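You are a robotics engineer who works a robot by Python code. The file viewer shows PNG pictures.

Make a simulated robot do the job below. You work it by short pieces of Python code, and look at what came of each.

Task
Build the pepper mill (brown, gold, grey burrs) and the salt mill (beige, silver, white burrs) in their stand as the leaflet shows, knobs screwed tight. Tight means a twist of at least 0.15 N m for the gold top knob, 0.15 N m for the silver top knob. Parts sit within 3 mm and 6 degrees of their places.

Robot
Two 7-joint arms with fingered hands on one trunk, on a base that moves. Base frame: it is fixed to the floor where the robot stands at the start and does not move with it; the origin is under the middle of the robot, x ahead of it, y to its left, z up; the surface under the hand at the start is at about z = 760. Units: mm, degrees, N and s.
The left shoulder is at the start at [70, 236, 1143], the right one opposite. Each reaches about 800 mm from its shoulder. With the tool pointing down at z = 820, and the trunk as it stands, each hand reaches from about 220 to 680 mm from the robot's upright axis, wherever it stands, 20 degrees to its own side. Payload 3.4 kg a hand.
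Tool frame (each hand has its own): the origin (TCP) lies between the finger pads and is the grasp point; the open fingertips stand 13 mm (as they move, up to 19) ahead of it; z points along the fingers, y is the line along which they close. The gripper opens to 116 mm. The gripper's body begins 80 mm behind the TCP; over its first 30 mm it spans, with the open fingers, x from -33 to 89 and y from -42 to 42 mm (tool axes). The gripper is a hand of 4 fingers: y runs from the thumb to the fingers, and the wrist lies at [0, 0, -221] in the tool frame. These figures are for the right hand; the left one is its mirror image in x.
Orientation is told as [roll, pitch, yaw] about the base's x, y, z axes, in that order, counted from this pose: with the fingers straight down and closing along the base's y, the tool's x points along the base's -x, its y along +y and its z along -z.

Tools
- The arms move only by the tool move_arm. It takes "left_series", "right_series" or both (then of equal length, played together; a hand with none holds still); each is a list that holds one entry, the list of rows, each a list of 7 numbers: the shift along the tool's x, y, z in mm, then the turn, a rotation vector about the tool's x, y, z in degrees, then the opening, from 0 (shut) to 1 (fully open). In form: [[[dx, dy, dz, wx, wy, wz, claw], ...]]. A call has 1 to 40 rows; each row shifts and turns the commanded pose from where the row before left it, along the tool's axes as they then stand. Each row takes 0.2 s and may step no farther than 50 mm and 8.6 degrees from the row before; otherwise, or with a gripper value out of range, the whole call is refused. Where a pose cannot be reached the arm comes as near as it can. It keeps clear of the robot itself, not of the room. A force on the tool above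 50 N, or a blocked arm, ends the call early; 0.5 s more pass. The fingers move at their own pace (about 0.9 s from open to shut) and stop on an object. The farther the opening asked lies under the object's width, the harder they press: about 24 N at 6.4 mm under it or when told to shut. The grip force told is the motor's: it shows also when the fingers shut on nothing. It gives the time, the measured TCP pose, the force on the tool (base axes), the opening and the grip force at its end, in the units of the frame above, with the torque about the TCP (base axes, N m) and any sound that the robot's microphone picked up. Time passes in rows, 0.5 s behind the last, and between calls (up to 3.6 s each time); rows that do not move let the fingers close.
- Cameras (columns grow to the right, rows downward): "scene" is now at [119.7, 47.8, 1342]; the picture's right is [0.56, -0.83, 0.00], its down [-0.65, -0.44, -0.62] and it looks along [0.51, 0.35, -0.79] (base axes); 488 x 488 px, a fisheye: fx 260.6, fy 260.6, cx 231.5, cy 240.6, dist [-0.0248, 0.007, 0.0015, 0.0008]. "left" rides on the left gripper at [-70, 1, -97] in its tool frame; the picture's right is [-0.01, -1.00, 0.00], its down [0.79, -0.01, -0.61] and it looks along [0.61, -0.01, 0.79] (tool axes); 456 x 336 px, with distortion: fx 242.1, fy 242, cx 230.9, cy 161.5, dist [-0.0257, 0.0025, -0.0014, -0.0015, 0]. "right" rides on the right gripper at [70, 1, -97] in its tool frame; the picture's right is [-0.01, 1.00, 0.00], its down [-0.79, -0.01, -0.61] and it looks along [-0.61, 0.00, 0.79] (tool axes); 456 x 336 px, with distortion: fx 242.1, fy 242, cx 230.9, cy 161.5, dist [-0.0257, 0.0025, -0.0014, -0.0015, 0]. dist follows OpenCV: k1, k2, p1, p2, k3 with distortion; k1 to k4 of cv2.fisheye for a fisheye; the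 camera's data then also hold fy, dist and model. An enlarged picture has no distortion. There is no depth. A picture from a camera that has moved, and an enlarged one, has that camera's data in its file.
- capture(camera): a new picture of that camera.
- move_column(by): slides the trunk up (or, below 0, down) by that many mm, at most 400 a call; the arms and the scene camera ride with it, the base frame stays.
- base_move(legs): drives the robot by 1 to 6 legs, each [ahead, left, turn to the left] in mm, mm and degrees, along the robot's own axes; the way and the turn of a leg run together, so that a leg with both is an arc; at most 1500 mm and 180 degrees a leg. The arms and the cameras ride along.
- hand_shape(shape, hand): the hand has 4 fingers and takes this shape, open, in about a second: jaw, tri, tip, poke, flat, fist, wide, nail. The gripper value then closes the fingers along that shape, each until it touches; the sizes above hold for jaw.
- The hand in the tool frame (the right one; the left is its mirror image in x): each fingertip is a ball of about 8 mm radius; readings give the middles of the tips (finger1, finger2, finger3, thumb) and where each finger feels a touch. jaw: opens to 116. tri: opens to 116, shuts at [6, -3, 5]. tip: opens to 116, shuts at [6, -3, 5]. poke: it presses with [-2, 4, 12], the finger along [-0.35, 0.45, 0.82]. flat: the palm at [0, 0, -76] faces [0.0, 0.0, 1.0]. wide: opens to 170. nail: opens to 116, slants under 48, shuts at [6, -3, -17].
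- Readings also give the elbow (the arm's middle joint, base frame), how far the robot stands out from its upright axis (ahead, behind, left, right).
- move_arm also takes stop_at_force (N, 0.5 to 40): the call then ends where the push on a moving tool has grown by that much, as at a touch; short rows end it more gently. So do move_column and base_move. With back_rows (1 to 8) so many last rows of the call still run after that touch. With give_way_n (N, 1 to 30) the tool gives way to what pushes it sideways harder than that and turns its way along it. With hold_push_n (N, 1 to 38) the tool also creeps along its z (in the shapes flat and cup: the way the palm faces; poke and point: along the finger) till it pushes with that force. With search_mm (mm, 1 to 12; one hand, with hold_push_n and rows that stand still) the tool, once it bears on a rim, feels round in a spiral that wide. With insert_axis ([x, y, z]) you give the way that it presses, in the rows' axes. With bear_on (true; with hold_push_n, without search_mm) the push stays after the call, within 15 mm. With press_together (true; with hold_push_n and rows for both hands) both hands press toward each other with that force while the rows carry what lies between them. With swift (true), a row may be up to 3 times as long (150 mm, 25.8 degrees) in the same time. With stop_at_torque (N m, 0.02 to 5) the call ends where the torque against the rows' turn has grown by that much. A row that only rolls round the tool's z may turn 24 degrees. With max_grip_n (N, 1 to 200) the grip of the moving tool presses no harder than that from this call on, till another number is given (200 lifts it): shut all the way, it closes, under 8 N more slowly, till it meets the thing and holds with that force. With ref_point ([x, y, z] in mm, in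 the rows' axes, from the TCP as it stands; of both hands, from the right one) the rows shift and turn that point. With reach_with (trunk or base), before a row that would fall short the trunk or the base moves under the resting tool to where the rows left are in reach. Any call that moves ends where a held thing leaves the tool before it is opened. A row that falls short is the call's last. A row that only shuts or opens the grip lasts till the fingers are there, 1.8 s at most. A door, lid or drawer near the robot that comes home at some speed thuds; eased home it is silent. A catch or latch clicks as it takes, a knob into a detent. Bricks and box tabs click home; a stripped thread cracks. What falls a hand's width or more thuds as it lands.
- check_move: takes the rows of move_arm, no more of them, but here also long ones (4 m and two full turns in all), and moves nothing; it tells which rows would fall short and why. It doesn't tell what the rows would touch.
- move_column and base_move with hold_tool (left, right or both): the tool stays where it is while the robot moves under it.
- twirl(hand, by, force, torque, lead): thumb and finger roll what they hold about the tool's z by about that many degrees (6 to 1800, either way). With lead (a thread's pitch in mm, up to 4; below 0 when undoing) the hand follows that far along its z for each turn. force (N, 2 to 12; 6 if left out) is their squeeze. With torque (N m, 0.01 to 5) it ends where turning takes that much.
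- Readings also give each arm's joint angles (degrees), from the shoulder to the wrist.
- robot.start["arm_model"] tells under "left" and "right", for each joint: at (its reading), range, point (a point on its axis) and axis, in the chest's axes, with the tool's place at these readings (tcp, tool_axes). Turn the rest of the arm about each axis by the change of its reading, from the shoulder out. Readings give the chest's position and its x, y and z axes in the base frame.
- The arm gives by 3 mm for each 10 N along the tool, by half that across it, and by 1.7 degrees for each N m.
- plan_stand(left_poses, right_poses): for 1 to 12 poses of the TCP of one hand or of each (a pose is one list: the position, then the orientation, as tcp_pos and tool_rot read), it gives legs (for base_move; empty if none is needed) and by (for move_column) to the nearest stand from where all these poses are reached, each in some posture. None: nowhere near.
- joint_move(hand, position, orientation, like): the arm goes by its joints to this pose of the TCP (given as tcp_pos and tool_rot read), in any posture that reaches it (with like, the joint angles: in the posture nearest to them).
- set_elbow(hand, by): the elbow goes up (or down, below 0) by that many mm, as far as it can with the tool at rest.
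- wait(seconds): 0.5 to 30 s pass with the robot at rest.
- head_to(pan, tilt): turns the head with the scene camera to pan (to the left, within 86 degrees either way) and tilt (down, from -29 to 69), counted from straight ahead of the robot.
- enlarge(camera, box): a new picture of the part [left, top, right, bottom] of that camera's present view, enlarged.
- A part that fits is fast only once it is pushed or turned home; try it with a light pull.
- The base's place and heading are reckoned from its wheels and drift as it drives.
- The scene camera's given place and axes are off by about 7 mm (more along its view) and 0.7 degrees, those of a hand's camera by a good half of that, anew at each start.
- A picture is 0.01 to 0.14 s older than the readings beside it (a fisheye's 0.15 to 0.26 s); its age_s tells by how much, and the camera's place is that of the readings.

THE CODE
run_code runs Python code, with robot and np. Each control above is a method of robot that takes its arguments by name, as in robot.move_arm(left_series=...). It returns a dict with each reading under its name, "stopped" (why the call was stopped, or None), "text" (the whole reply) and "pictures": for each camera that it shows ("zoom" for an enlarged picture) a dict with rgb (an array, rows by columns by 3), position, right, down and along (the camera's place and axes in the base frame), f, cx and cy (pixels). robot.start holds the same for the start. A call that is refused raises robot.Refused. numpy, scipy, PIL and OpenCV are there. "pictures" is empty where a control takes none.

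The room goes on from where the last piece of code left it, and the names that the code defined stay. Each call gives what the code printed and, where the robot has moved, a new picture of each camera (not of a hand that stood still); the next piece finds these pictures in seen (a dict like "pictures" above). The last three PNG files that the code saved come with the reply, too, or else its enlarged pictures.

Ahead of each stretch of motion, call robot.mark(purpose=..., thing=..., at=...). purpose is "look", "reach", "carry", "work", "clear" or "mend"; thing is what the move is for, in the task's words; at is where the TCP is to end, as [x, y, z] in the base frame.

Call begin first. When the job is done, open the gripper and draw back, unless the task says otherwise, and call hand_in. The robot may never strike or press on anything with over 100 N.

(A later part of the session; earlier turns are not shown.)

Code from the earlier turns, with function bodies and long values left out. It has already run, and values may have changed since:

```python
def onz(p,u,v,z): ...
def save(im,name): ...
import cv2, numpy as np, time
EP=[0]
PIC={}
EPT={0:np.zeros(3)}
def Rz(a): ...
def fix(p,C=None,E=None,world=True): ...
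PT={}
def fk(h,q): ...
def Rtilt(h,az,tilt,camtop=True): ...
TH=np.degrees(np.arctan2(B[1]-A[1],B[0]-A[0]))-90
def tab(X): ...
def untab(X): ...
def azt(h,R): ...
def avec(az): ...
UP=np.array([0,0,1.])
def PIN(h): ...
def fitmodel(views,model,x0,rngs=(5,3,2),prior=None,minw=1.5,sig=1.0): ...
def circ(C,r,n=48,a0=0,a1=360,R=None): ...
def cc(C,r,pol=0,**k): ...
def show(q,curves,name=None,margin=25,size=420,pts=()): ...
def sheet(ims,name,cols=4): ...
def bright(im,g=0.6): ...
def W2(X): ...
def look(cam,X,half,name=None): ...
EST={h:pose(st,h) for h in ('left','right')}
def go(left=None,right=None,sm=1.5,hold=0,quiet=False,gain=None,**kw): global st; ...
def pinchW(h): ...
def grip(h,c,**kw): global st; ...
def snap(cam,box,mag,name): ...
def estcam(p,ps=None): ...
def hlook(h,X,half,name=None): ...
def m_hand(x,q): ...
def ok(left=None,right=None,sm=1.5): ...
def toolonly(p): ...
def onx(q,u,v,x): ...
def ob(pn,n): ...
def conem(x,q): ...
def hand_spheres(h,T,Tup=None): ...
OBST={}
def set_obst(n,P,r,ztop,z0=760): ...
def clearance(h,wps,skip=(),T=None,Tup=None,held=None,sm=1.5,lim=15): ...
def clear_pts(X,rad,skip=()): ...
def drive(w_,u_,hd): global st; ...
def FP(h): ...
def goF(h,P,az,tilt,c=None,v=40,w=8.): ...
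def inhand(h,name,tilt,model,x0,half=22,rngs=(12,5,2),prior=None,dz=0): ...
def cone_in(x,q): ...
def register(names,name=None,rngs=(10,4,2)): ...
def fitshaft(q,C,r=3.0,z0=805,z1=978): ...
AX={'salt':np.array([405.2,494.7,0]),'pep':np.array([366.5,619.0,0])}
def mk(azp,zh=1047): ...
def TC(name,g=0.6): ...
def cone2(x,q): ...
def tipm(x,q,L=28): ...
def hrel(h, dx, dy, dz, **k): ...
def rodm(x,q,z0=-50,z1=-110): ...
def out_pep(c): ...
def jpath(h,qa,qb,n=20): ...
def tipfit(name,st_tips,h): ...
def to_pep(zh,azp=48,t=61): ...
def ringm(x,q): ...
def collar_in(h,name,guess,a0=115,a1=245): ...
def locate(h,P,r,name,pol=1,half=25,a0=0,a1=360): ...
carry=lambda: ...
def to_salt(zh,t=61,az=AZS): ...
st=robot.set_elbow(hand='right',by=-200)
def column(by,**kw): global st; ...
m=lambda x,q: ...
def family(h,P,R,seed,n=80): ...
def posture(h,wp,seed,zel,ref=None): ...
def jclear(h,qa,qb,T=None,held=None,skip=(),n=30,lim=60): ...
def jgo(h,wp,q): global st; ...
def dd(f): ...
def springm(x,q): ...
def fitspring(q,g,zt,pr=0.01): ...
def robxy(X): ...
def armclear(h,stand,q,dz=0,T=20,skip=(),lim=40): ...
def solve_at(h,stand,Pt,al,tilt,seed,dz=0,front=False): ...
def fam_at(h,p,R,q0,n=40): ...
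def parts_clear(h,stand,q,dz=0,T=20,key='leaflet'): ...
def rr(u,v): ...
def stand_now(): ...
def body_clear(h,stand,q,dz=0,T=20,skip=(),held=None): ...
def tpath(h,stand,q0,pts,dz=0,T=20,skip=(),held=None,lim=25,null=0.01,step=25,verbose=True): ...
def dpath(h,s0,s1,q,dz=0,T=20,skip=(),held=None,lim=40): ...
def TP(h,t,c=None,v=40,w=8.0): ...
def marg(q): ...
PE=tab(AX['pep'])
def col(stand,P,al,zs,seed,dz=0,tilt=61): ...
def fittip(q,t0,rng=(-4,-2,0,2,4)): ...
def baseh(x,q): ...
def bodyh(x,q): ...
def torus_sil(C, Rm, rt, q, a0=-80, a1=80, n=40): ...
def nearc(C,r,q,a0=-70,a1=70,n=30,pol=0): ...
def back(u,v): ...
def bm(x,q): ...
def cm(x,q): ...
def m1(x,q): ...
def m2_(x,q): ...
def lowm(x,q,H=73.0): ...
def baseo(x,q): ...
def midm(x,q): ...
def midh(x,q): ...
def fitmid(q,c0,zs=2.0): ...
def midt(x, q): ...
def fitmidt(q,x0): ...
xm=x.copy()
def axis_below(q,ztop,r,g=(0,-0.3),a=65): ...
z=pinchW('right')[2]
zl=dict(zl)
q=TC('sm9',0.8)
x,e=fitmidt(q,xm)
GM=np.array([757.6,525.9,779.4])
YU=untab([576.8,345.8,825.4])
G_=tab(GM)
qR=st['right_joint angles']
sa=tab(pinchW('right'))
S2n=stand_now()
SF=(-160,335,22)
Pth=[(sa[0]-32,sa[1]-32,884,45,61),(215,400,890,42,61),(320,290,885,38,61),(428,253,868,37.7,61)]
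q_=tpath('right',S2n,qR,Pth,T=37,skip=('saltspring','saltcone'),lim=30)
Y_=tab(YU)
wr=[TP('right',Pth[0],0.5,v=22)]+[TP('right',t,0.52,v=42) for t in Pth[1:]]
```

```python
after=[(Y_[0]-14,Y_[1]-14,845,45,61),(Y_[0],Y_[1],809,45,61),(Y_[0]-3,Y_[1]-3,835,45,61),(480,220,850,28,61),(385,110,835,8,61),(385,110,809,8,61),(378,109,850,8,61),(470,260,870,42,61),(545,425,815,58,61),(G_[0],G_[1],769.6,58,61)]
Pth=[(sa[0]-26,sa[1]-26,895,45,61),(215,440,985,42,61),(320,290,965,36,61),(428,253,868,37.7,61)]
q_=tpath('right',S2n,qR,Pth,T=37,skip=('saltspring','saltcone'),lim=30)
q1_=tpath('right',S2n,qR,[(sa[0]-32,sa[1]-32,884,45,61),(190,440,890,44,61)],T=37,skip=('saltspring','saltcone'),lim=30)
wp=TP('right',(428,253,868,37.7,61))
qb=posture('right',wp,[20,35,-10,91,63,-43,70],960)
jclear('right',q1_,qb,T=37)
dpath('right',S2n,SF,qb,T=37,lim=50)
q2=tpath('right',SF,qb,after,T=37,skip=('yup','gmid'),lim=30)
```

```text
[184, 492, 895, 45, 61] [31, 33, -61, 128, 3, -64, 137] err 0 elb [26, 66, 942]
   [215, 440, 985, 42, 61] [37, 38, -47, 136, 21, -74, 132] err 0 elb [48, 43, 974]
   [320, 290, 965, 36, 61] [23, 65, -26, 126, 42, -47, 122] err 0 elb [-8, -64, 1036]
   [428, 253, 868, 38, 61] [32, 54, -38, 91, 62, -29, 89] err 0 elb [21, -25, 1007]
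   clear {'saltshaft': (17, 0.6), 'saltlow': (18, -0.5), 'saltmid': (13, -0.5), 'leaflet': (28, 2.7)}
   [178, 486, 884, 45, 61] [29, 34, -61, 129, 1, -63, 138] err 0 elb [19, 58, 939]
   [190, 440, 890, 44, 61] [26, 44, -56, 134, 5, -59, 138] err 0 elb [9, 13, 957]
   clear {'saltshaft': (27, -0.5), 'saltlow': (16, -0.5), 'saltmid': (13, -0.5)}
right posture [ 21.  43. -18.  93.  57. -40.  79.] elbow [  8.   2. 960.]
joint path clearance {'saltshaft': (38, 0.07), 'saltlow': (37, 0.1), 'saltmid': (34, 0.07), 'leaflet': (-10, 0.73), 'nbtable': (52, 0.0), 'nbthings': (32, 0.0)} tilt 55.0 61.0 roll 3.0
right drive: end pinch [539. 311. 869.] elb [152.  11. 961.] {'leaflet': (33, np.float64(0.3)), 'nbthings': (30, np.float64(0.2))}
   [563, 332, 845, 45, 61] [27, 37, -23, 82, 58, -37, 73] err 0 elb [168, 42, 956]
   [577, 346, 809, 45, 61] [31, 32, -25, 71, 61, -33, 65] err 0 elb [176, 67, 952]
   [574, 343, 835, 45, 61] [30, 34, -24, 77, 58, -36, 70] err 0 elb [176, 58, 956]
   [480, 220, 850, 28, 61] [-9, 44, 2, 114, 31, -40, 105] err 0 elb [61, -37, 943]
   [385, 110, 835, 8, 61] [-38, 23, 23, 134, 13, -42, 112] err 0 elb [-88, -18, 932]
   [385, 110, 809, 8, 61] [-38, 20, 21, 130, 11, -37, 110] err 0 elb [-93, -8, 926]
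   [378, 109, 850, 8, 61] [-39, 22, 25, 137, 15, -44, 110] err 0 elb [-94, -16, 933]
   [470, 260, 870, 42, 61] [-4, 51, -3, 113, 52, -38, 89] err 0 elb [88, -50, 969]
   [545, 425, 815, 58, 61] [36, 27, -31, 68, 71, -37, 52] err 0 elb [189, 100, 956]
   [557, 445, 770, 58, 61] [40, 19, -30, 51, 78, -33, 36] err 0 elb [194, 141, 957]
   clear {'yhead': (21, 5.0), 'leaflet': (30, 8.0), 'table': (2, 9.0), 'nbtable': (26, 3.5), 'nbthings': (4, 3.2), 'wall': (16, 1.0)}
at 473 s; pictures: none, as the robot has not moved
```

```python
Pth=[(sa[0]-28,sa[1]-28,895,45,61),(215,435,985,42,61),(325,285,965,35,59),(430,243,868,37.7,55)]
wr=[TP('right',Pth[0],0.5,v=22)]+[TP('right',t,0.53,v=42) for t in Pth[1:]]
d=clearance('right',wr,skip=('saltspring','saltcone'),lim=30)
if ok(right=wr) and d>3:
    robot.mark(purpose='reach',thing='beige upper body',at=[float(v) for v in TP('right',(Y_[0],Y_[1],809,45,55))['p']])
    go(right=wr)
    qR=st['right_joint angles']
    dpath('right',S2n,SF,qR,T=38,lim=60)
    q2=tpath('right',SF,qR,[(Y_[0]-14,Y_[1]-14,845,45,55),(Y_[0],Y_[1],809,45,55),(Y_[0]-3,Y_[1]-3,835,45,55),(490,235,845,28,55),(425,160,830,15,55),(425,160,809,15,55),(420,159,850,15,55),(485,290,870,45,58),(545,425,815,58,61),(G_[0],G_[1],769.6,58,61)],T=38,skip=('yup','gmid'),lim=30)
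```

```text
right clearance {'saltmid': (5.4, 0.0), 'saltlow': (6.4, 0.0), 'saltshaft': (20.0, 4.25)} of 15
15 rows: every row is in reach
right meas-cmd [-0.24 -0.04  0.17] [ 0.03  0.05 -0.62]
right [699.7 305.9 886.6] az,tilt,roll [54.72 55.   -0.06] F [-0.2, 0.9, -0.7] T [-0.02, 0.0, 0.03] gap 60.6 grip 0.1 q [39, 58, -45, 92, 64, -34, 92] elb [402.3, -82.7, 1029.9]
t 477.6 stopped: None ["right joints allow a turn about the tool's z of: [140.0, -360.0]"]
right drive: end pinch [541. 298. 870.] elb [ 184.  -22. 1030.] {'yup': (53, np.float64(1.0)), 'leaflet': (41, np.float64(0.3)), 'wall': (49, np.float64(1.0))}
   [563, 332, 845, 45, 55] [43, 48, -48, 80, 63, -34, 87] err 0 elb [201, 19, 1011]
   [577, 346, 809, 45, 55] [44, 42, -49, 70, 66, -30, 80] err 0 elb [207, 48, 999]
   [574, 343, 835, 45, 55] [45, 44, -48, 75, 64, -33, 84] err 0 elb [208, 37, 1007]
   [490, 235, 845, 28, 55] [14, 68, -31, 111, 29, -37, 134] err 0 elb [134, -70, 1036]
   [425, 160, 830, 15, 55] [-37, 79, 6, 126, 5, -42, 168] err 0 elb [85, -113, 1084]
   [425, 160, 809, 15, 55] [-29, 75, -4, 123, 2, -40, 168] err 0 elb [82, -109, 1067]
   [420, 159, 850, 15, 55] [-44, 75, 18, 129, 11, -43, 161] err 0 elb [70, -116, 1079]
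   [485, 290, 870, 45, 58] [24, 67, -37, 107, 54, -29, 104] err 0 elb [149, -60, 1038]
   [545, 425, 815, 58, 61] [44, 35, -49, 68, 82, -28, 56] err 0 elb [209, 77, 986]
   [557, 445, 770, 58, 61] [45, 24, -46, 51, 91, -27, 38] err 0 elb [208, 126, 974]
   clear {'leaflet': (30, 8.0), 'table': (2, 9.0), 'wall': (13, 1.0)}
at 478 s; pictures: scene, right
```

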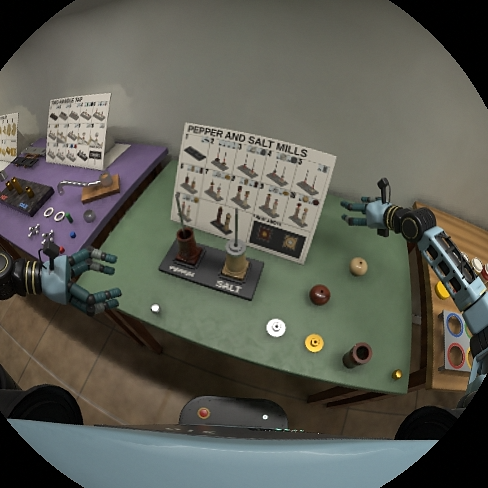

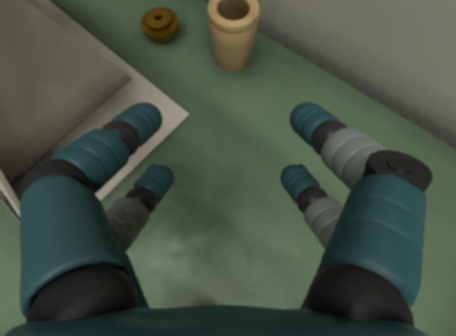

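```python
drive(*SF)
register(['stop','gtop','bhead','yhead','bup'])
SFn=stand_now(); print(SFn)
hlook('right',YU-25*UP,50,'yu1'); q=TC('yu1',0.8)
azh=azt('right',EST['right'][1])[0]+EPT[EP[0]][2]
c0=(YU-pinchW('right'))@Rz(azh); print(c0,azh)
def upm(x,q):
    return [cc(x[:3],x[3],0,n=50), cc(x[:3],x[4],0,n=40)]
x,e=fitmodel([q],upm,[c0[0],c0[1],c0[2],23,15.7],(25,10,4,2),prior=np.array([9,9,0.01,2,1])); print(x,e)
g1=estcam(PIC['gma']) 
z2=look('scene',PT['bup']-30*UP,50,'bup_s'); z2=dict(z2); z2['rgb']=bright(z2['rgb'],0.55)
sheet([show(q,upm(x,q)+[circ(x[:3]-66*UP,21.5,n=24)],size=650,margin=60),show(z2,[circ(PT['bup'],15.7,n=12),circ(PT['bup']-66*UP,21.5,n=24)],size=650,margin=70)],'s.png',2)
```

```text
leg [89.38090566725859, -62.84003187955379, 7.203829243076271] -> [104.9 206.7  39.7] None
left [209.8 619.6 949.7] az,tilt,roll [-25.46  60.9   -0.19] F [0.7, -0.8, 0.5] T [-0.02, 0.04, 0.0] gap 57.5 grip 0.1 q [66, 115, -90, 133, 153, -41, -2] elb [-219.1, 580.0, 1178.9]
right [790.4 394.  885.1] az,tilt,roll [62.19 54.9  -0.23] F [-0.1, 0.0, -0.1] T [-0.02, -0.03, -0.01] gap 60.6 grip 0.0 q [39, 58, -45, 91, 64, -34, 92] elb [543.4, -25.1, 1029.5]
t 479.1 stopped: None []
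epoch 6 [-5.3   0.19 -0.53] {'stop': [0.3, -0.1], 'gtop': [0.1, -0.0], 'bhead': [-0.4, -0.3], 'yhead': [-1.4, -0.0], 'bup': [0.7, 0.6]}
(np.float64(-164.71223878015903), np.float64(332.09441045589557), np.float64(22.032809358273035))
[ 58.98   8.43 -41.98] 61.7175779817549
[ 57.38  10.33 -41.98  24.97  15.59] (0.5478557417291734, 0.6555555555555556)
at 479 s; pictures: scene, right, left, s.png
```

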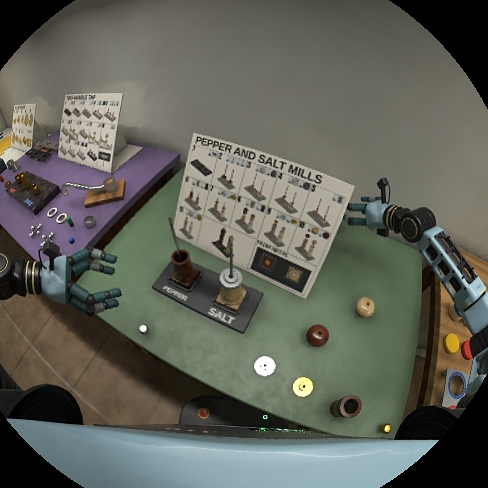

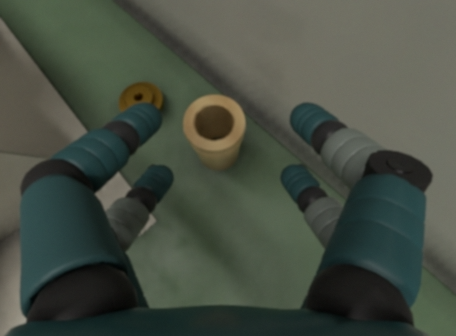

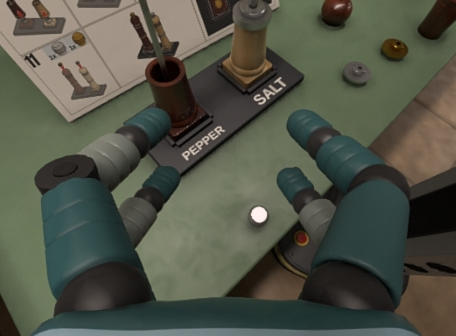

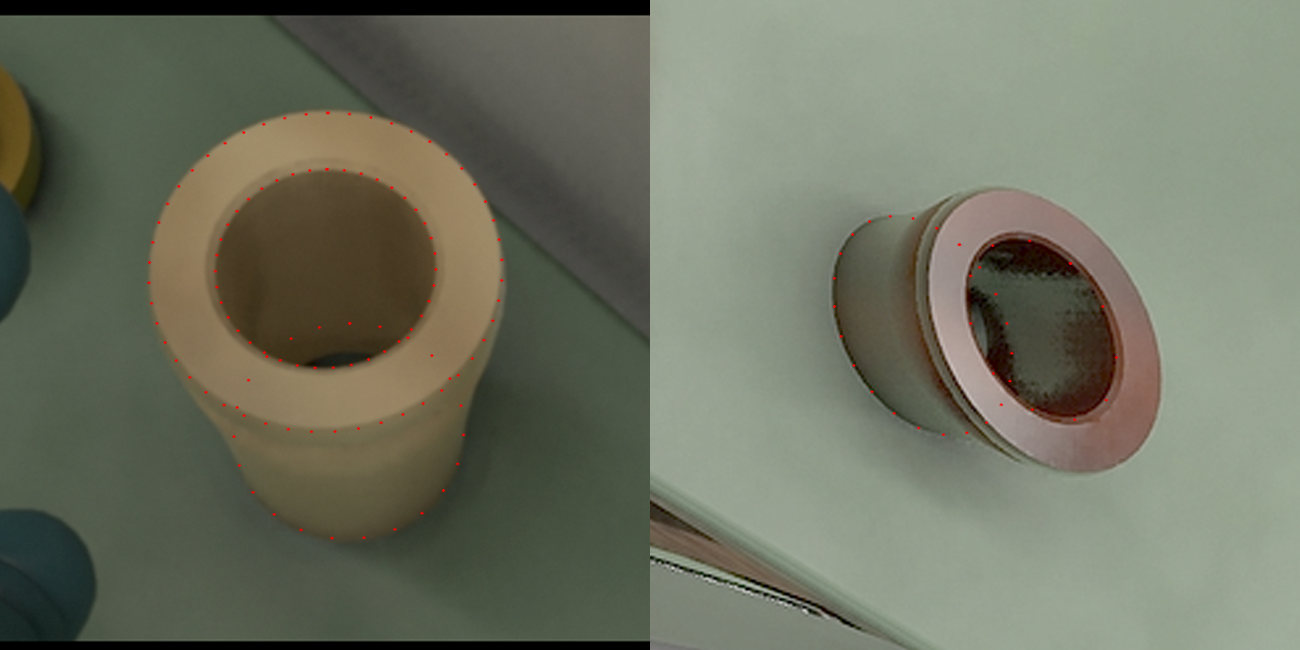

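```python
bp=fix(PIC['basepic'])
print('skirting foot',tab(onz(bp,1427,150,0)).round(),tab(onz(bp,1472,170,0)).round())
qy=estcam(PIC['yu1']); 
pr=robot.capture(camera='right')['pictures']['right']; pr=estcam(dict(pr,cam='right',ep=EP[0],est=EST['right']))
print('far edge',[tab(onz(pr,u,v,759.5)).round().tolist() for u,v in ((110,0),(165,48),(270,133),(450,297))])
for al_,ti in ((45,55),(35,55),(25,55),(15,55),(35,61),(25,61)):
    R=Rtilt('right',al_+TH,ti); p=np.r_[YU[:2],807.5]-R@PIN('right')
    H=hand_spheres('right',38.7); X=p+H[:,:3]@R.T
    print(al_,ti,'max w',(tab(X)[:,0]+H[:,3]).max().round(1),{k:round(float(v),1) for k,v in clear_pts(X,H[:,3],('yup',)).items() if v<40})
zs=snap('scene',[380,230,470,420],5,'gapv'); save(bright(zs['rgb'],0.55),'s.png')
```

```text
skirting foot [ 639. -692.    0.] [ 628. -748.    0.]
far edge [[626.0, 604.0, 760.0], [624.0, 489.0, 760.0], [628.0, 320.0, 760.0], [621.0, 93.0, 760.0]]
45 55 max w 627.6 {'table': 39.5, 'wall': 12.4}
35 55 max w 624.9 {'table': 39.5, 'wall': 15.1}
25 55 max w 620.9 {'leaflet': 13.2, 'table': 39.5, 'wall': 19.1}
15 55 max w 615.9 {'leaflet': -16.2, 'table': 39.5, 'wall': 24.1}
35 61 max w 622.1 {'table': 39.5, 'wall': 17.9}
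25 61 max w 617.9 {'leaflet': 19.7, 'table': 39.5, 'wall': 22.1}
at 479 s; pictures: none, as the robot has not moved
```

```python
YU=pinchW('right')+Rz(azh)@np.array([57.6,10.3,-42]); YU[2]=825.4; set_obst('yup',YU,24.5,825.4); Y_=tab(YU); print(Y_)
a2=avec(35)
wr=[TP('right',(Y_[0]-18*a2[0],Y_[1]-18*a2[1],843,35,60),0.53,v=22)]
d=clearance('right',wr,lim=30)
go(right=wr)
hlook('right',YU-25*UP,50,'yu2'); q=TC('yu2',0.8)
c0=(YU-pinchW('right'))@Rz(35+TH); print(c0)
def upm(x,q):
    return [cc(x[:3],x[3],0,a0=-100,a1=100,n=40), cc(np.array(x[:3])-1.3*UP,x[4],0,n=40), cc([x[5],x[6],x[2]-66],21.5,0,a0=120,a1=240,n=24)]
x,e=fitmodel([q],upm,[c0[0],c0[1],c0[2],25,15.3,c0[0],c0[1]],(16,8,4,2),prior=np.array([9,9,0.01,2,1,9,9])); print(x,e)
show(q,upm(x,q),'s.png',size=700,margin=60);
```

```text
[574.51 346.16 825.4 ]
right clearance {'yup': (17.3, 4.0)} of 4
right meas-cmd [-1.9  -2.05  1.95] [ 0.08 -0.06 -0.27]
right [795.3 432.2 863.9] az,tilt,roll [52.4 60.1  0. ] F [-0.1, -0.4, -0.2] T [0.0, 0.01, 0.0] gap 60.6 grip 0.0 q [34, 46, -41, 88, 34, -33, 114] elb [532.3, 12.9, 986.0]
t 480.5 stopped: None ["right joints allow a turn about the tool's z of: [120.0, -360.0]"]
[ 18.69  -0.07 -18.08]
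[ 19.35  -0.57 -18.08  24.85  15.68  19.65  -0.73] (0.08152027364511658, 0.9326923076923077)
at 481 s; pictures: scene, right, s.png
```

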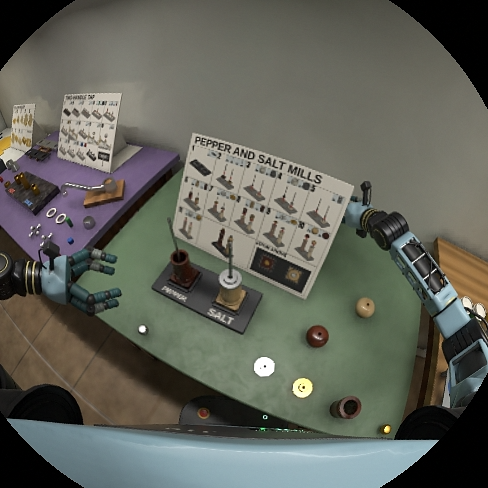

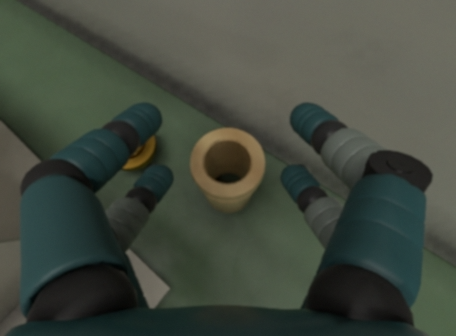

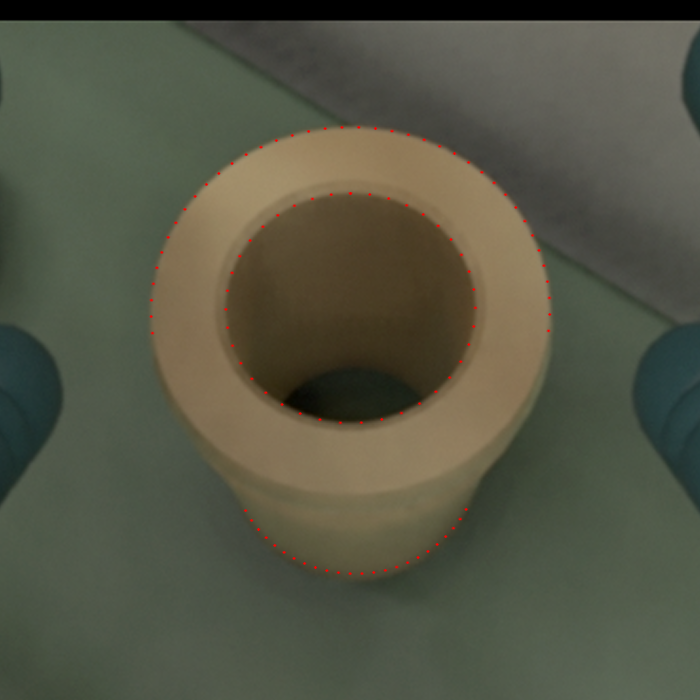

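```python
go(right=[hrel('right',14,-0.2,-19,v=20),hrel('right',19.0,-0.2,-36,v=14)],stop_at_force=3)
hlook('right',pinchW('right')-15*UP,50,'yu3'); q=TC('yu3',0.8)
x,e=fitmodel([q],upm,[0.4,-0.4,18,24.85,15.68,0.4,-0.4],(16,8,4,2),prior=np.array([9,9,9,0.02,0.02,9,9])); print(x,e)
show(q,upm(x,q),'s.png',size=600,margin=90,pts=[np.zeros(3)]);
y_=tab(pinchW('right')); print(y_)
qR=st['right_joint angles']
Pc=[(y_[0]-3,y_[1]-2,y_[2]+20,35,60),(500,250,y_[2]+35,32,60),(430,170,y_[2]+18,28,60),(428,168,y_[2]+4,28,60)]
q2=tpath('right',SFn,qR,Pc+[(428,168,y_[2],28,60),(423,166,850,28,60),(485,295,868,48,61),(545,425,815,58,61),(G_[0],G_[1],769.6,58,61)],T=38,skip=('yup','gmid'),held=[(10,25),(-15,24),(-30,22)],lim=30)
```

```text
right meas-cmd [-0.13 -0.51  0.06] [-0.1   0.08 -0.1 ]
right [808.3 448.2 826.5] az,tilt,roll [52.5 59.9  0. ] F [0.2, -0.5, 0.7] T [0.02, 0.02, 0.01] gap 60.6 grip 0.2 q [36, 40, -43, 77, 34, -28, 110] elb [529.2, 38.4, 973.0]
t 482.7 stopped: None ["right joints allow a turn about the tool's z of: [130.0, -360.0]"]
[-0.48  0.04 18.67 24.85 15.68 -0.85  0.19] (0.08835745589024749, 0.9230769230769231)
[574.77 346.11 807.5 ]
   [572, 344, 828, 35, 60] [37, 41, -43, 80, 36, -30, 110] err 0 elb [188, 40, 981]
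   [500, 250, 843, 32, 60] [12, 62, -28, 106, 29, -30, 126] err 0 elb [126, -61, 1010]
   [430, 170, 826, 28, 60] [-36, 67, 9, 120, 14, -23, 142] err 0 elb [48, -113, 1044]
   [428, 168, 812, 28, 60] [-35, 65, 7, 118, 13, -22, 140] err 0 elb [43, -109, 1033]
   [428, 168, 808, 28, 60] [-34, 64, 6, 118, 14, -22, 138] err 0 elb [41, -107, 1028]
   [423, 166, 850, 28, 60] [-44, 67, 20, 124, 21, -26, 136] err 0 elb [37, -118, 1052]
   [485, 295, 868, 48, 61] [28, 67, -43, 104, 60, -22, 98] err 0 elb [149, -62, 1043]
   [545, 425, 815, 58, 61] [46, 35, -52, 66, 85, -27, 55] err 0 elb [209, 78, 991]
   [557, 445, 770, 58, 61] [46, 24, -48, 48, 94, -27, 35] err 0 elb [207, 129, 978]
   clear {'yhead': (25, 4.0), 'leaflet': (30, 7.0), 'table': (-42, 8.0), 'wall': (23, 0.0)}
at 483 s; pictures: scene, right, s.png
```

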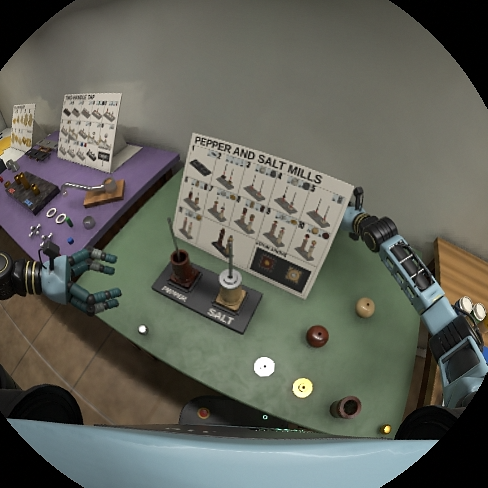

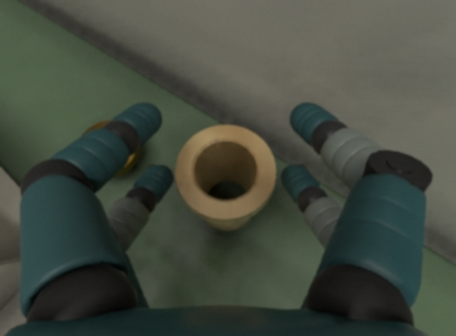

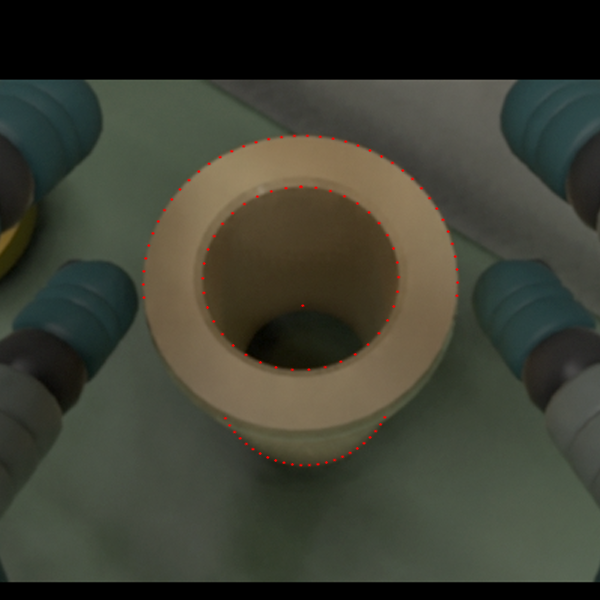

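```python
grip('right',0.24,max_grip_n=8)
hlook('right',pinchW('right')-15*UP,50,'yu4'); q=TC('yu4',0.8)
x,e=fitmodel([q],upm,[-0.6,-0.3,18.6,24.85,15.68,-0.8,-0.3],(10,4,2),prior=np.array([9,9,9,0.02,0.02,9,9])); print(x,e)
if e[1]>0.7 and abs(x[0]-x[5])<2.5 and st['right_grasp_force']>5:
    robot.mark(purpose='carry',thing='beige upper body',at=[float(v) for v in TP('right',(435,170,y_[2],18,60))['p']])
    Pc=[(y_[0]-4,y_[1]-3,y_[2]+20,35,60),(503,255,y_[2]+32,26,60),(438,174,y_[2]+18,18,60),(435,170,y_[2]+6,18,60)]
    go(right=[TP('right',Pc[0],v=16),TP('right',Pc[1],v=35),TP('right',Pc[2],v=30),TP('right',Pc[3],v=12)])
    go(right=[hrel('right',0,0,-10,v=6)],stop_at_force=2.5)
    print(tab(pinchW('right')))
    hlook('right',pinchW('right')-15*UP,50,'yu5'); q=TC('yu5',0.8)
    x,e=fitmodel([q],upm,x,(10,4,2),prior=np.array([9,9,9,0.02,0.02,9,9])); print(x,e)
show(q,upm(x,q),'s.png',size=600,margin=90,pts=[np.zeros(3)]);
```

```text
right [808.2 448.1 826.3] az,tilt,roll [52.5 59.9  0. ] F [-0.7, 0.3, -0.6] T [0.01, 0.0, 0.0] gap 37.1 grip 8.0 q [36, 40, -43, 77, 34, -28, 110] elb [529.2, 38.4, 973.0]
t 487.8 stopped: None ['right_touch: [-, [-18.0, 22.9, 4.6], [-17.6, -22.8, 4.0], -]', "right joints allow a turn about the tool's z of: [130.0, -360.0]"]
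[[18.9, 16.8, 1.1], [-19.4, 29.9, 4.2], [-18.1, -29.2, 4.2], [18.4, -21.8, 2.9]]
[-1.08 -0.42 19.6  24.85 15.69 -0.72 -1.08] (0.2127473823076111, 0.8173076923076923)
right meas-cmd [-0.92 -0.77 -0.56] [ 0.04 -0.22 -0.14]
right [728.8 236.5 831.9] az,tilt,roll [35.47 60.2   0.1 ] F [0.2, -0.3, -0.5] T [-0.03, -0.02, 0.02] gap 37.2 grip 8.2 q [-28, 57, 2, 122, 3, -36, 146] elb [422.7, -136.4, 998.4]
t 491.7 stopped: None ['right_touch: [-, [-17.5, 23.2, 3.6], [-18.5, -22.3, 4.3], -]', "right joints allow a turn about the tool's z of: [110.0, -360.0]"]
right meas-cmd [-0.26 -0.09  0.  ] [-0.02 -0.14 -0.06]
right [729.  236.8 825.9] az,tilt,roll [35.45 60.2   0.15] F [0.2, 0.6, -0.6] T [-0.01, -0.02, 0.02] gap 37.2 grip 8.1 q [-27, 56, 1, 121, 2, -35, 146] elb [421.5, -135.1, 990.5]
t 493.5 stopped: stopped in row 4 (right hand): the force on the tool changed by as much as was asked; the commanded pose now lies on the row's line, as far along as the tool got ['right_touch: [-, [-17.8, 22.6, 4.3], [-17.3, -22.9, 3.9], -]', "right joints allow a turn about the tool's z of: [110.0, -360.0]", "stopped in row 4 (right hand): the force on the tool changed by as much as was asked; the commanded pose now lies on the row's line, as far along as the tool got"]
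[434.42 169.77 806.93]
[-1.03 -0.57 19.45 24.84 15.69 -0.6  -0.66] (0.11044777675241646, 0.8942307692307693)
at 495 s; pictures: scene, right, s.png
```

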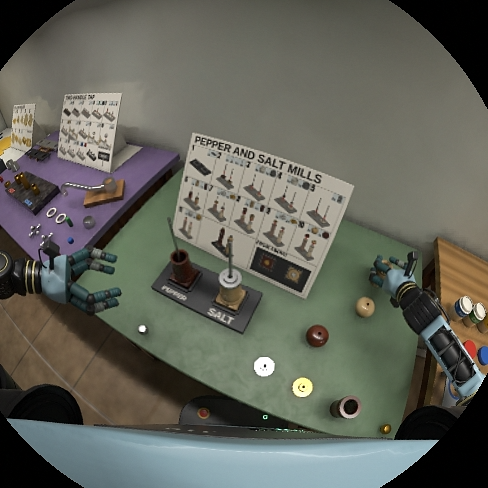

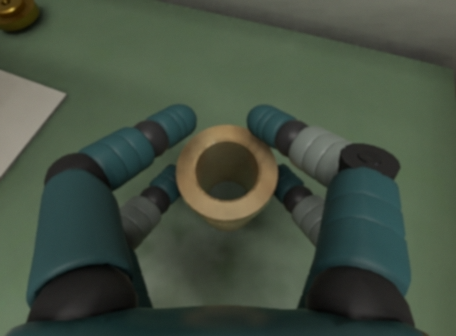

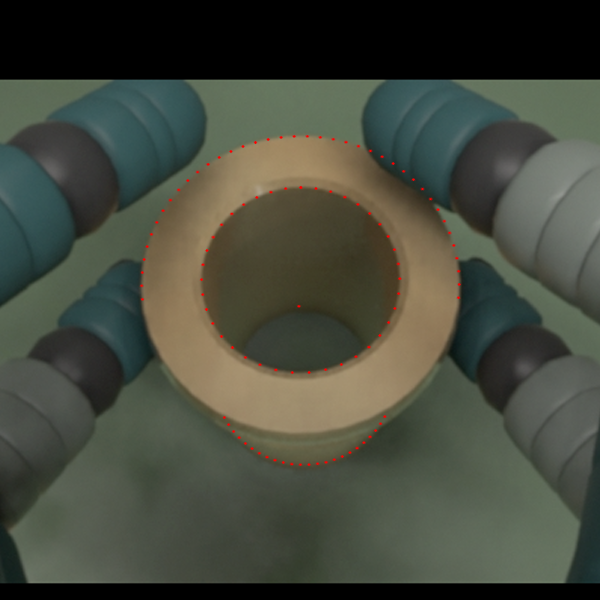

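```python
YU=pinchW('right')+Rz(18+TH)@np.array([-0.7,-0.5,0]); YU[2]=825.6; PT['yup']=YU.copy(); set_obst('yup',YU,25.5,826)
y_=tab(pinchW('right')); qR=st['right_joint angles']
al=60; a2=avec(al); G_=tab(GM)+[-1.5,0.3,0]
Pth=[(y_[0]-3,y_[1]-1,848,18,60),(470,255,868,38,61),(535,390,835,57,61),(G_[0]-10*a2[0],G_[1]-10*a2[1],795,al,61)]
q2=tpath('right',SFn,qR,Pth+[(G_[0],G_[1],769.6,al,61)],T=38,lim=30)
robot.mark(purpose='clear',thing='beige upper body',at=[float(v) for v in TP('right',Pth[0])['p']])
grip('right',0.54)
wr=[TP('right',Pth[0],0.54,v=20),TP('right',Pth[1],0.52,v=38),TP('right',Pth[2],0.5,v=38),TP('right',Pth[3],0.5,v=20)]
d=clearance('right',wr,lim=30)
if ok(right=wr) and d>2:
    robot.mark(purpose='reach',thing='gold middle ring',at=[float(v) for v in TP('right',(G_[0],G_[1],769.6,al,61))['p']])
    go(right=wr)
    Gw=untab([G_[0],G_[1],779.4])
    hlook('right',Gw-8*UP,36,'gm1'); q=TC('gm1',0.6)
    c0=(Gw-pinchW('right'))@Rz(al+TH); print(c0)
    x,e=fitmid(q,c0,3); print(x,e)
    show(q,midh(x,q),'s.png',size=600,margin=90);
```

```text
[431, 169, 848, 18, 60] [-30, 60, 8, 126, 10, -39, 143] err 0 elb [37, -100, 1012]
   [470, 255, 868, 38, 61] [5, 69, -22, 113, 36, -27, 122] err 0 elb [115, -82, 1035]
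   [535, 390, 835, 57, 61] [42, 43, -49, 76, 82, -28, 62] err 0 elb [199, 39, 997]
   [550, 436, 795, 60, 61] [46, 29, -48, 56, 91, -29, 41] err 0 elb [208, 105, 982]
   [555, 445, 770, 60, 61] [46, 22, -45, 46, 96, -30, 30] err 0 elb [207, 133, 977]
   clear {'yup': (4, -0.5), 'gmid': (5, 4.0), 'table': (2, 4.0)}
right [728.9 236.8 826. ] az,tilt,roll [35.45 60.2   0.15] F [-0.5, -0.3, 0.7] T [0.0, 0.02, 0.0] gap 61.9 grip 0.0 q [-27, 56, 1, 121, 2, -35, 146] elb [421.5, -135.1, 990.5]
t 496.4 stopped: None ["right joints allow a turn about the tool's z of: [110.0, -360.0]"]
[[18.7, 39.6, 5.1], [-19.5, 39.9, 5.4], [-19.4, -38.8, 3.7], [19.0, -39.2, 4.1]]
right clearance {'yup': (5.3, 0.75), 'gmid': (17.5, 14.0), 'table': (27.0, 14.0)} of 14
14 rows: every row is in reach
right meas-cmd [-0.15  1.23 -1.44] [-0.1   0.47  0.32]
right [755.2 528.8 812.6] az,tilt,roll [78.23 60.8  -0.44] F [0.2, -0.7, 0.5] T [0.01, 0.01, -0.02] gap 58.4 grip 0.1 q [46, 30, -50, 58, 92, -29, 43] elb [531.4, 98.9, 983.0]
t 500.2 stopped: None ["right joints allow a turn about the tool's z of: [130.0, -210.0]"]
[  9.45  -0.26 -14.89]
[  4.99  -1.28 -14.28] (0.18073780810823925, 0.9444444444444444)
at 500 s; pictures: scene, right, s.png
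```

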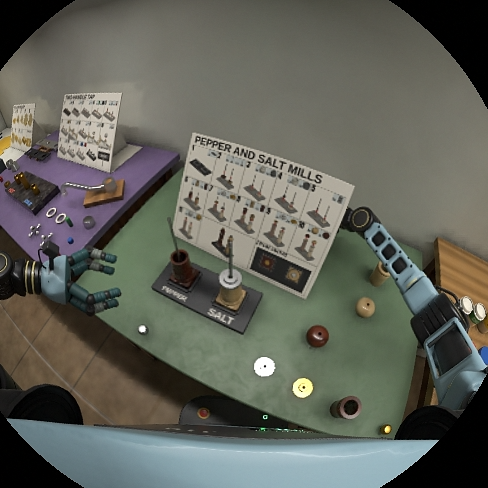

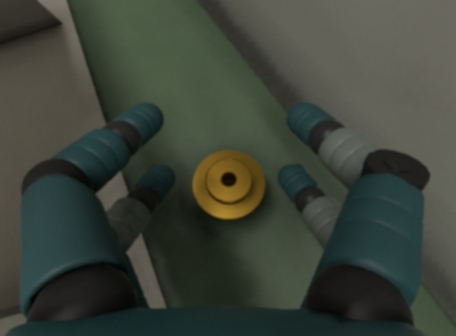

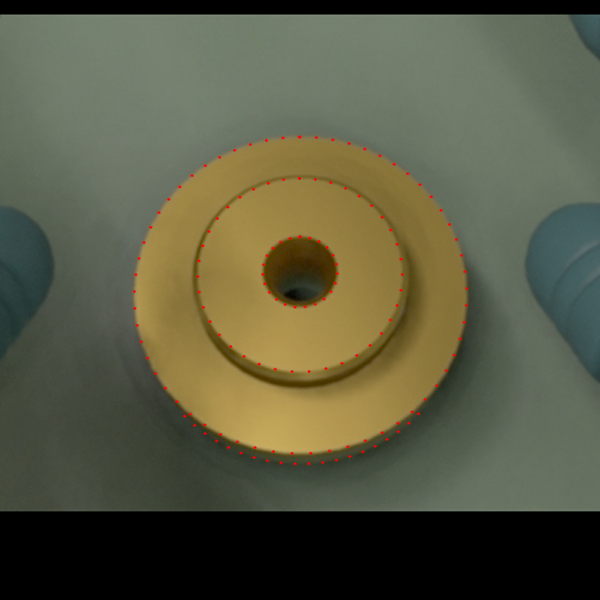

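```python
go(right=[hrel('right',4.2,-0.8,-13,v=18),hrel('right',4.6,-0.8,-24.1,v=10)],stop_at_force=2.5)
hlook('right',pinchW('right'),36,'gm2'); q=TC('gm2',0.6)
x,e=fitmid(q,(0.4,-0.5,9.8),3); print(x,e)
show(q,midh(x,q),'s.png',size=600,margin=110,pts=[np.zeros(3)]);
g_=tab(pinchW('right')); qR=st['right_joint angles']
SU=(-240,430,15)
HM=[(0,23.5)]
Pc=[(g_[0]-1,g_[1]-2,795,al,61),(535,370,865,57,61),(505,255,925,45,61)]
q_=tpath('right',SFn,qR,Pc,T=29,skip=('gmid','table'),held=HM,lim=30)
dpath('right',SFn,SU,q_,T=29,held=HM,lim=60); dpath('left',SFn,SU,st['left_joint angles'],T=37,lim=90)
Pc2=[(335,330,1010,40,61),(262,500,1050,42,61),(PE[0]+6,PE[1]-30,1045,42,61),(PE[0],PE[1],1030,42,61),(PE[0],PE[1],870,42,61)]
q_=tpath('right',SU,q_,Pc2,T=29,skip=('gmid','pepshaft','peplow'),held=HM,lim=30)
```

```text
right meas-cmd [-0.32 -1.12  0.58] [-0.05  0.24  0.16]
right [756.7 531.4 789.8] az,tilt,roll [78.23 60.8  -0.44] F [0.1, -0.5, 0.7] T [0.0, 0.02, 0.02] gap 58.4 grip 0.1 q [45, 26, -46, 51, 96, -29, 34] elb [524.4, 117.7, 976.5]
t 501.7 stopped: None ["right joints allow a turn about the tool's z of: [140.0, -200.0]"]
[2.01 0.97 8.88] (0.19760544968883734, 0.9444444444444444)
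   [552, 438, 795, 60, 61] [47, 28, -49, 55, 92, -29, 41] err 0 elb [210, 108, 984]
   [535, 370, 865, 57, 61] [44, 48, -49, 81, 84, -30, 64] err 0 elb [198, 17, 1013]
   [505, 255, 925, 45, 61] [34, 76, -43, 106, 72, -24, 95] err 0 elb [145, -80, 1083]
   clear {}
right drive: end pinch [415. 271. 925.] elb [  17.  -17. 1083.] {'leaflet': (27, np.float64(1.0))}
left drive: end pinch [ 18. 763. 933.] elb [-383.  903. 1180.] {}
   [335, 330, 1010, 40, 61] [37, 83, -36, 128, 61, -37, 120] err 0 elb [3, -31, 1117]
   [262, 500, 1050, 42, 61] [54, 41, -47, 133, 36, -77, 134] err 0 elb [111, 107, 1029]
   [216, 619, 1045, 42, 61] [59, 15, -60, 121, 19, -88, 141] err 0 elb [131, 235, 1017]
   [210, 649, 1030, 42, 61] [58, 10, -63, 116, 15, -86, 142] err 0 elb [124, 260, 1011]
   [210, 649, 870, 42, 61] [39, 14, -71, 108, -5, -67, 146] err 0 elb [70, 223, 938]
   clear {'pepspring': (22, 4.0), 'leaflet': (19, -0.8)}
at 502 s; pictures: scene, right, s.png
```

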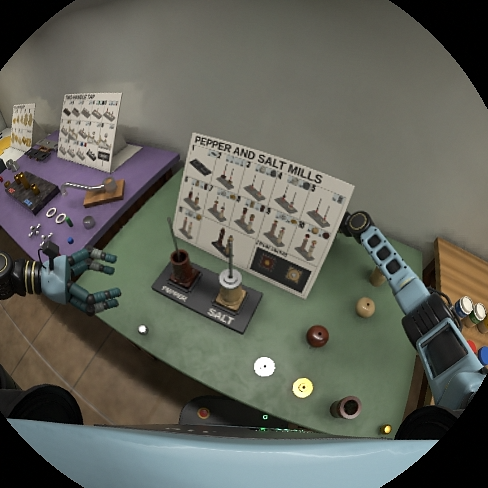

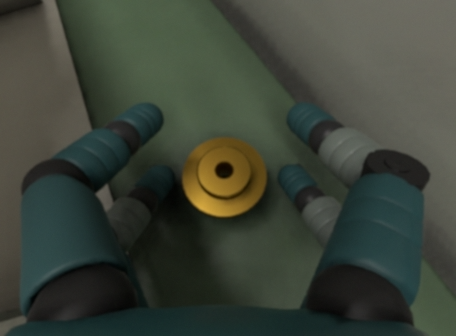

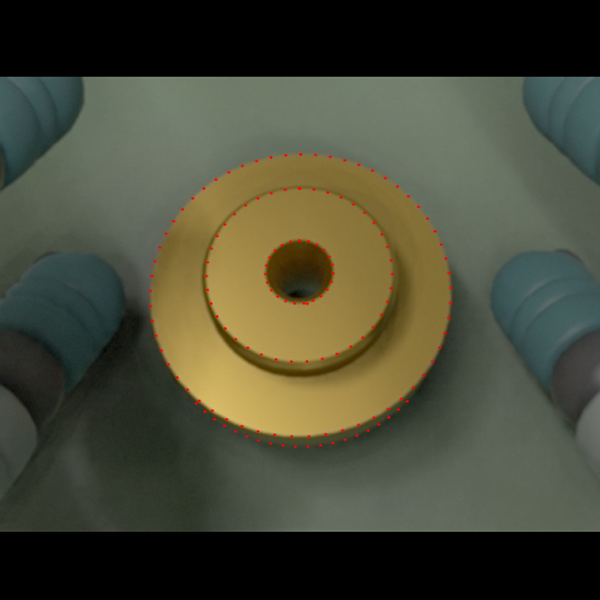

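```python
go(right=[hrel('right',1.5,1.3,-0.8,v=5)])
hlook('right',pinchW('right'),36,'gm2'); q=TC('gm2',0.6)
x,e=fitmid(q,(0.4,-0.5,9.8),3); print(x,e)
def jpathS(h,stand,qa,qb,dz=0,T=29,held=None,skip=(),lim=50,n=30):
    best={}; tl=[]
    for a in np.linspace(0,1,n+1):
        qq=np.array(qa)*(1-a)+np.array(qb)*a
        o,el,P=body_clear(h,stand,qq,dz,T,skip,held)
        for kk,d in o.items():
            if d<best.get(kk,(1e9,))[0]: best[kk]=(d,a)
        tl.append(azt(h,fk(h,qq)[1])[1:])
    tl=np.array(tl); print('jpath',{k:(round(float(d)),round(float(a),2)) for k,(d,a) in best.items() if d<lim},'tilt',tl[:,0].min().round(),tl[:,0].max().round(),'roll',np.abs(tl[:,1]).max().round())
qR=st['right_joint angles']
for Pc in ([(g_[0]-1,g_[1]-2,795,al,61),(530,360,860,55,61),(475,240,900,38,61)],[(g_[0]-1,g_[1]-2,795,al,61),(530,360,850,52,61),(480,235,880,30,61)]):
    q_=tpath('right',SFn,qR,Pc,T=29,skip=('gmid','table'),held=HM,lim=30)
    dpath('right',SFn,SU,q_,T=29,held=HM,lim=60)
    qb,e_=solve_at('right',SU,(PE[0],PE[1],1040),42,61,[52,6,-55,117,12,-90,135]); print(qb.round(),e_)
    jpathS('right',SU,q_,qb,held=HM,skip=('gmid',))
    q3=tpath('right',SU,q_,[(320,310,1005,33,61)]+Pc2[1:],T=29,skip=('gmid','pepshaft','peplow'),held=HM,lim=30)
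```

```text
right meas-cmd [-0.18  0.22 -1.57] [-0.06  0.08  0.05]
right [755.8 534.2 787. ] az,tilt,roll [78.1  60.8  -0.34] F [-0.9, 0.4, -0.4] T [0.01, 0.02, -0.01] gap 58.4 grip 0.0 q [45, 25, -46, 51, 96, -29, 34] elb [522.5, 120.1, 975.7]
t 502.3 stopped: None ["right joints allow a turn about the tool's z of: [140.0, -200.0]"]
[ 1.12 -0.12 10.34] (0.23758963977921796, 0.9513888888888888)
   [552, 438, 795, 60, 61] [47, 28, -49, 55, 92, -29, 41] err 0 elb [210, 108, 984]
   [530, 360, 860, 55, 61] [42, 51, -50, 84, 80, -28, 70] err 0 elb [192, 6, 1014]
   [475, 240, 900, 38, 61] [16, 80, -33, 115, 40, -23, 130] err 0 elb [124, -96, 1090]
   clear {}
right drive: end pinch [384. 260. 900.] elb [  -5.  -30. 1090.] {'leaflet': (39, np.float64(1.0))}
[ 45.  -0. -51. 116.   5. -90. 126.] 7.257134978072041e-14
jpath {'saltshaft': (-9, 0.7), 'pepshaft': (9, 0.9), 'leaflet': (-25, 0.33)} tilt 58.0 61.0 roll 3.0
   [320, 310, 1005, 33, 61] [20, 91, -23, 135, 48, -37, 139] err 0 elb [-16, -40, 1145]
   [262, 500, 1050, 42, 61] [49, 37, -42, 133, 34, -80, 130] err 0 elb [106, 120, 1008]
   [216, 619, 1045, 42, 61] [56, 13, -57, 121, 17, -89, 137] err 0 elb [122, 243, 1002]
   [210, 649, 1030, 42, 61] [55, 8, -60, 116, 12, -87, 138] err 0 elb [115, 266, 997]
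   [210, 649, 870, 42, 61] [36, 13, -68, 108, -7, -66, 143] err 0 elb [60, 225, 929]
   clear {'pepspring': (22, 4.0)}
   [552, 438, 795, 60, 61] [47, 28, -49, 55, 92, -29, 41] err 0 elb [210, 108, 984]
   [530, 360, 850, 52, 61] [42, 51, -51, 85, 71, -25, 79] err 0 elb [191, 6, 1012]
   [480, 235, 880, 30, 61] [7, 72, -23, 116, 25, -32, 139] err 0 elb [118, -87, 1049]
   clear {}
right drive: end pinch [388. 255. 880.] elb [ -11.  -20. 1049.] {'yup': (49, np.float64(0.4)), 'leaflet': (41, np.float64(0.8))}
[ 45.  -0. -51. 116.   5. -90. 126.] 7.257134978072041e-14
jpath {'saltshaft': (-7, 0.7), 'pepshaft': (13, 0.9), 'leaflet': (-25, 0.4)} tilt 58.0 61.0 roll 6.0
   [320, 310, 1005, 33, 61] [9, 92, -12, 135, 47, -36, 140] err 0 elb [-16, -40, 1149]
   [262, 500, 1050, 42, 61] [47, 35, -40, 133, 33, -81, 128] err 0 elb [103, 127, 999]
   [216, 619, 1045, 42, 61] [54, 12, -55, 121, 16, -89, 135] err 0 elb [117, 247, 996]
   [210, 649, 1030, 42, 61] [53, 7, -59, 116, 11, -87, 137] err 0 elb [111, 269, 992]
   [210, 649, 870, 42, 61] [35, 13, -67, 108, -7, -66, 141] err 0 elb [55, 226, 925]
   clear {'pepspring': (21, 4.0)}
at 502 s; pictures: scene, 904_zoom.png
```

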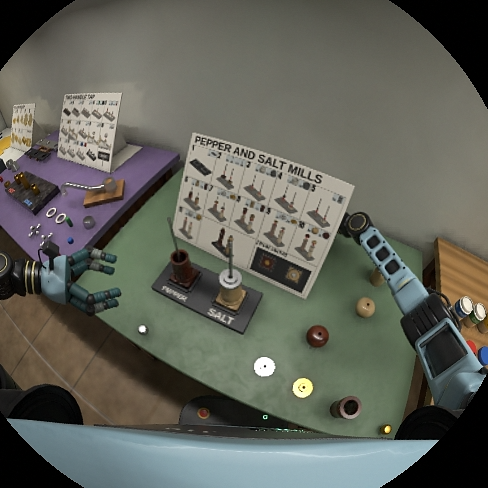

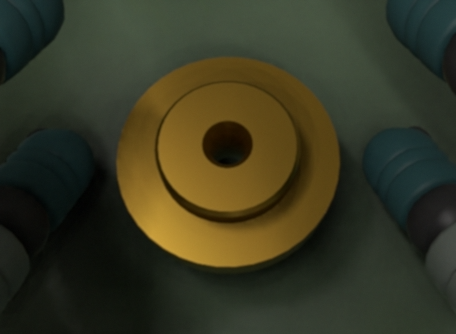

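```python
Pc=[(g_[0]-1,g_[1]-2,795,al,61),(532,375,862,56,61)]
qa_=tpath('right',SFn,qR,Pc,T=29,skip=('gmid','table'),held=HM,lim=30)
pre=(478,240,905,36,61)
wp=TP('right',pre)
qb=posture('right',wp,[-10,50,10,115,55,-45,90],972)
jpathS('right',SFn,qa_,qb,held=HM,skip=('gmid',))
dpath('right',SFn,SU,qb,T=29,held=HM,lim=60)
Pc2=[(325,320,1008,35,61),(262,500,1048,42,61),(PE[0]+6,PE[1]-30,1042,42,61),(PE[0],PE[1],1030,42,61)]
q3=tpath('right',SU,qb,Pc2,T=29,skip=('gmid',),held=HM,lim=30)
```

```text
[552, 438, 795, 60, 61] [47, 28, -49, 55, 92, -29, 41] err 0 elb [210, 108, 984]
   [532, 375, 862, 56, 61] [44, 48, -51, 82, 80, -29, 69] err 0 elb [198, 18, 1013]
   clear {}
right posture [ -3.  51.   2. 117.  46. -44.  99.] elbow [ 89. -54. 970.]
jpath {'leaflet': (27, 0.3), 'nbthings': (35, 0.87)} tilt 61.0 61.0 roll 4.0
right drive: end pinch [384. 260. 907.] elb [-38.  16. 971.] {'leaflet': (39, np.float64(1.0)), 'nbthings': (36, np.float64(0.0))}
   [325, 320, 1008, 35, 61] [6, 55, 3, 133, 50, -62, 108] err 0 elb [-10, 13, 991]
   [262, 500, 1048, 42, 61] [41, 30, -35, 133, 30, -84, 123] err 0 elb [92, 146, 974]
   [216, 619, 1042, 42, 61] [49, 9, -52, 121, 12, -90, 131] err 0 elb [102, 257, 977]
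   [210, 649, 1030, 42, 61] [49, 4, -56, 116, 8, -88, 132] err 0 elb [97, 278, 976]
   clear {'pepshaft': (14, 3.0)}
at 502 s; pictures: none, as the robot has not moved
```

```python
grip('right',0.25,max_grip_n=8)
hlook('right',pinchW('right'),36,'gm3'); q=TC('gm3',0.6)
x,e=fitmidt(q,[0.6,-0.4,0.2,0,0]); print(x,e); xm=x
show(q,midt(x,q),'s.png',size=500,margin=110,pts=[np.zeros(3)]);
if e[1]>0.7 and abs(x[3])<4 and abs(x[4])<4 and st['right_grasp_force']>5:
    robot.mark(purpose='carry',thing='gold middle ring',at=[float(v) for v in TP('right',(PE[0],PE[1],870,42,61))['p']])
    go(right=[TP('right',Pc[0],v=18),TP('right',Pc[1],v=35)])
    OBST.pop('gmid',None)
    jgo('right',wp,qb)
    dpath('right',SFn,SU,st['right_joint angles'],T=29,held=HM,lim=60)
    hlook('right',pinchW('right'),36,'gm4'); q=TC('gm4',0.6)
    x,e=fitmidt(q,xm); print(x,e)
```

```text
right [755.8 534.3 786.8] az,tilt,roll [78.02 60.8  -0.39] F [-0.3, 0.6, -0.6] T [0.02, -0.01, 0.0] gap 36.7 grip 8.1 q [45, 25, -46, 51, 96, -29, 34] elb [523.7, 117.8, 976.7]
t 507.5 stopped: None ['right_touch: [-, [-17.8, 23.1, 5.3], [-19.4, -23.7, 4.4], -]', "right joints allow a turn about the tool's z of: [140.0, -200.0]"]
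[[19.0, 17.2, 1.5], [-18.9, 28.8, 5.3], [-18.9, -29.8, 4.7], [18.5, -21.9, 3.0]]
[0.31 0.03 1.08 0.04 0.24] (0.15271619580227003, 0.9758064516129032)
right meas-cmd [-0.89  0.73  1.66] [ 0.21 -0.01 -0.48]
right [756.2 464.4 882.7] az,tilt,roll [73.21 61.2  -0.05] F [-0.6, 0.6, -0.1] T [-0.02, 0.0, -0.01] gap 36.7 grip 7.4 q [45, 50, -52, 84, 78, -27, 72] elb [548.3, 14.1, 1016.9]
t 510.5 stopped: None ['right_touch: [-, [-18.0, 22.9, 5.5], [-19.3, -23.5, 4.2], -]', "right joints allow a turn about the tool's z of: [140.0, -240.0]"]
meas-cmd [ 1.68 -0.4   1.86] [-0.01 -0.18 -0.13]
right [749.8 317.5 925.9] az,tilt,roll [53.46 61.1   0.14] F [-0.8, -0.7, -0.5] T [0.0, -0.04, 0.02] gap 36.7 grip 8.1 q [-3, 50, 3, 117, 46, -45, 97] elb [459.5, -77.7, 962.9]
t 512.7 stopped: None ['right_touch: [-, [-18.4, 22.7, 4.4], [-19.6, -23.3, 4.1], -]']
right drive: end pinch [384. 258. 908.] elb [-40.  19. 967.] {'leaflet': (41, np.float64(1.0)), 'nbtable': (60, np.float64(0.0)), 'nbthings': (32, np.float64(0.0))}
[ 0.7   0.02  0.57 -0.06 -0.13] (0.1585142074386514, 0.9435483870967742)
at 514 s; pictures: scene, right, s.png
```

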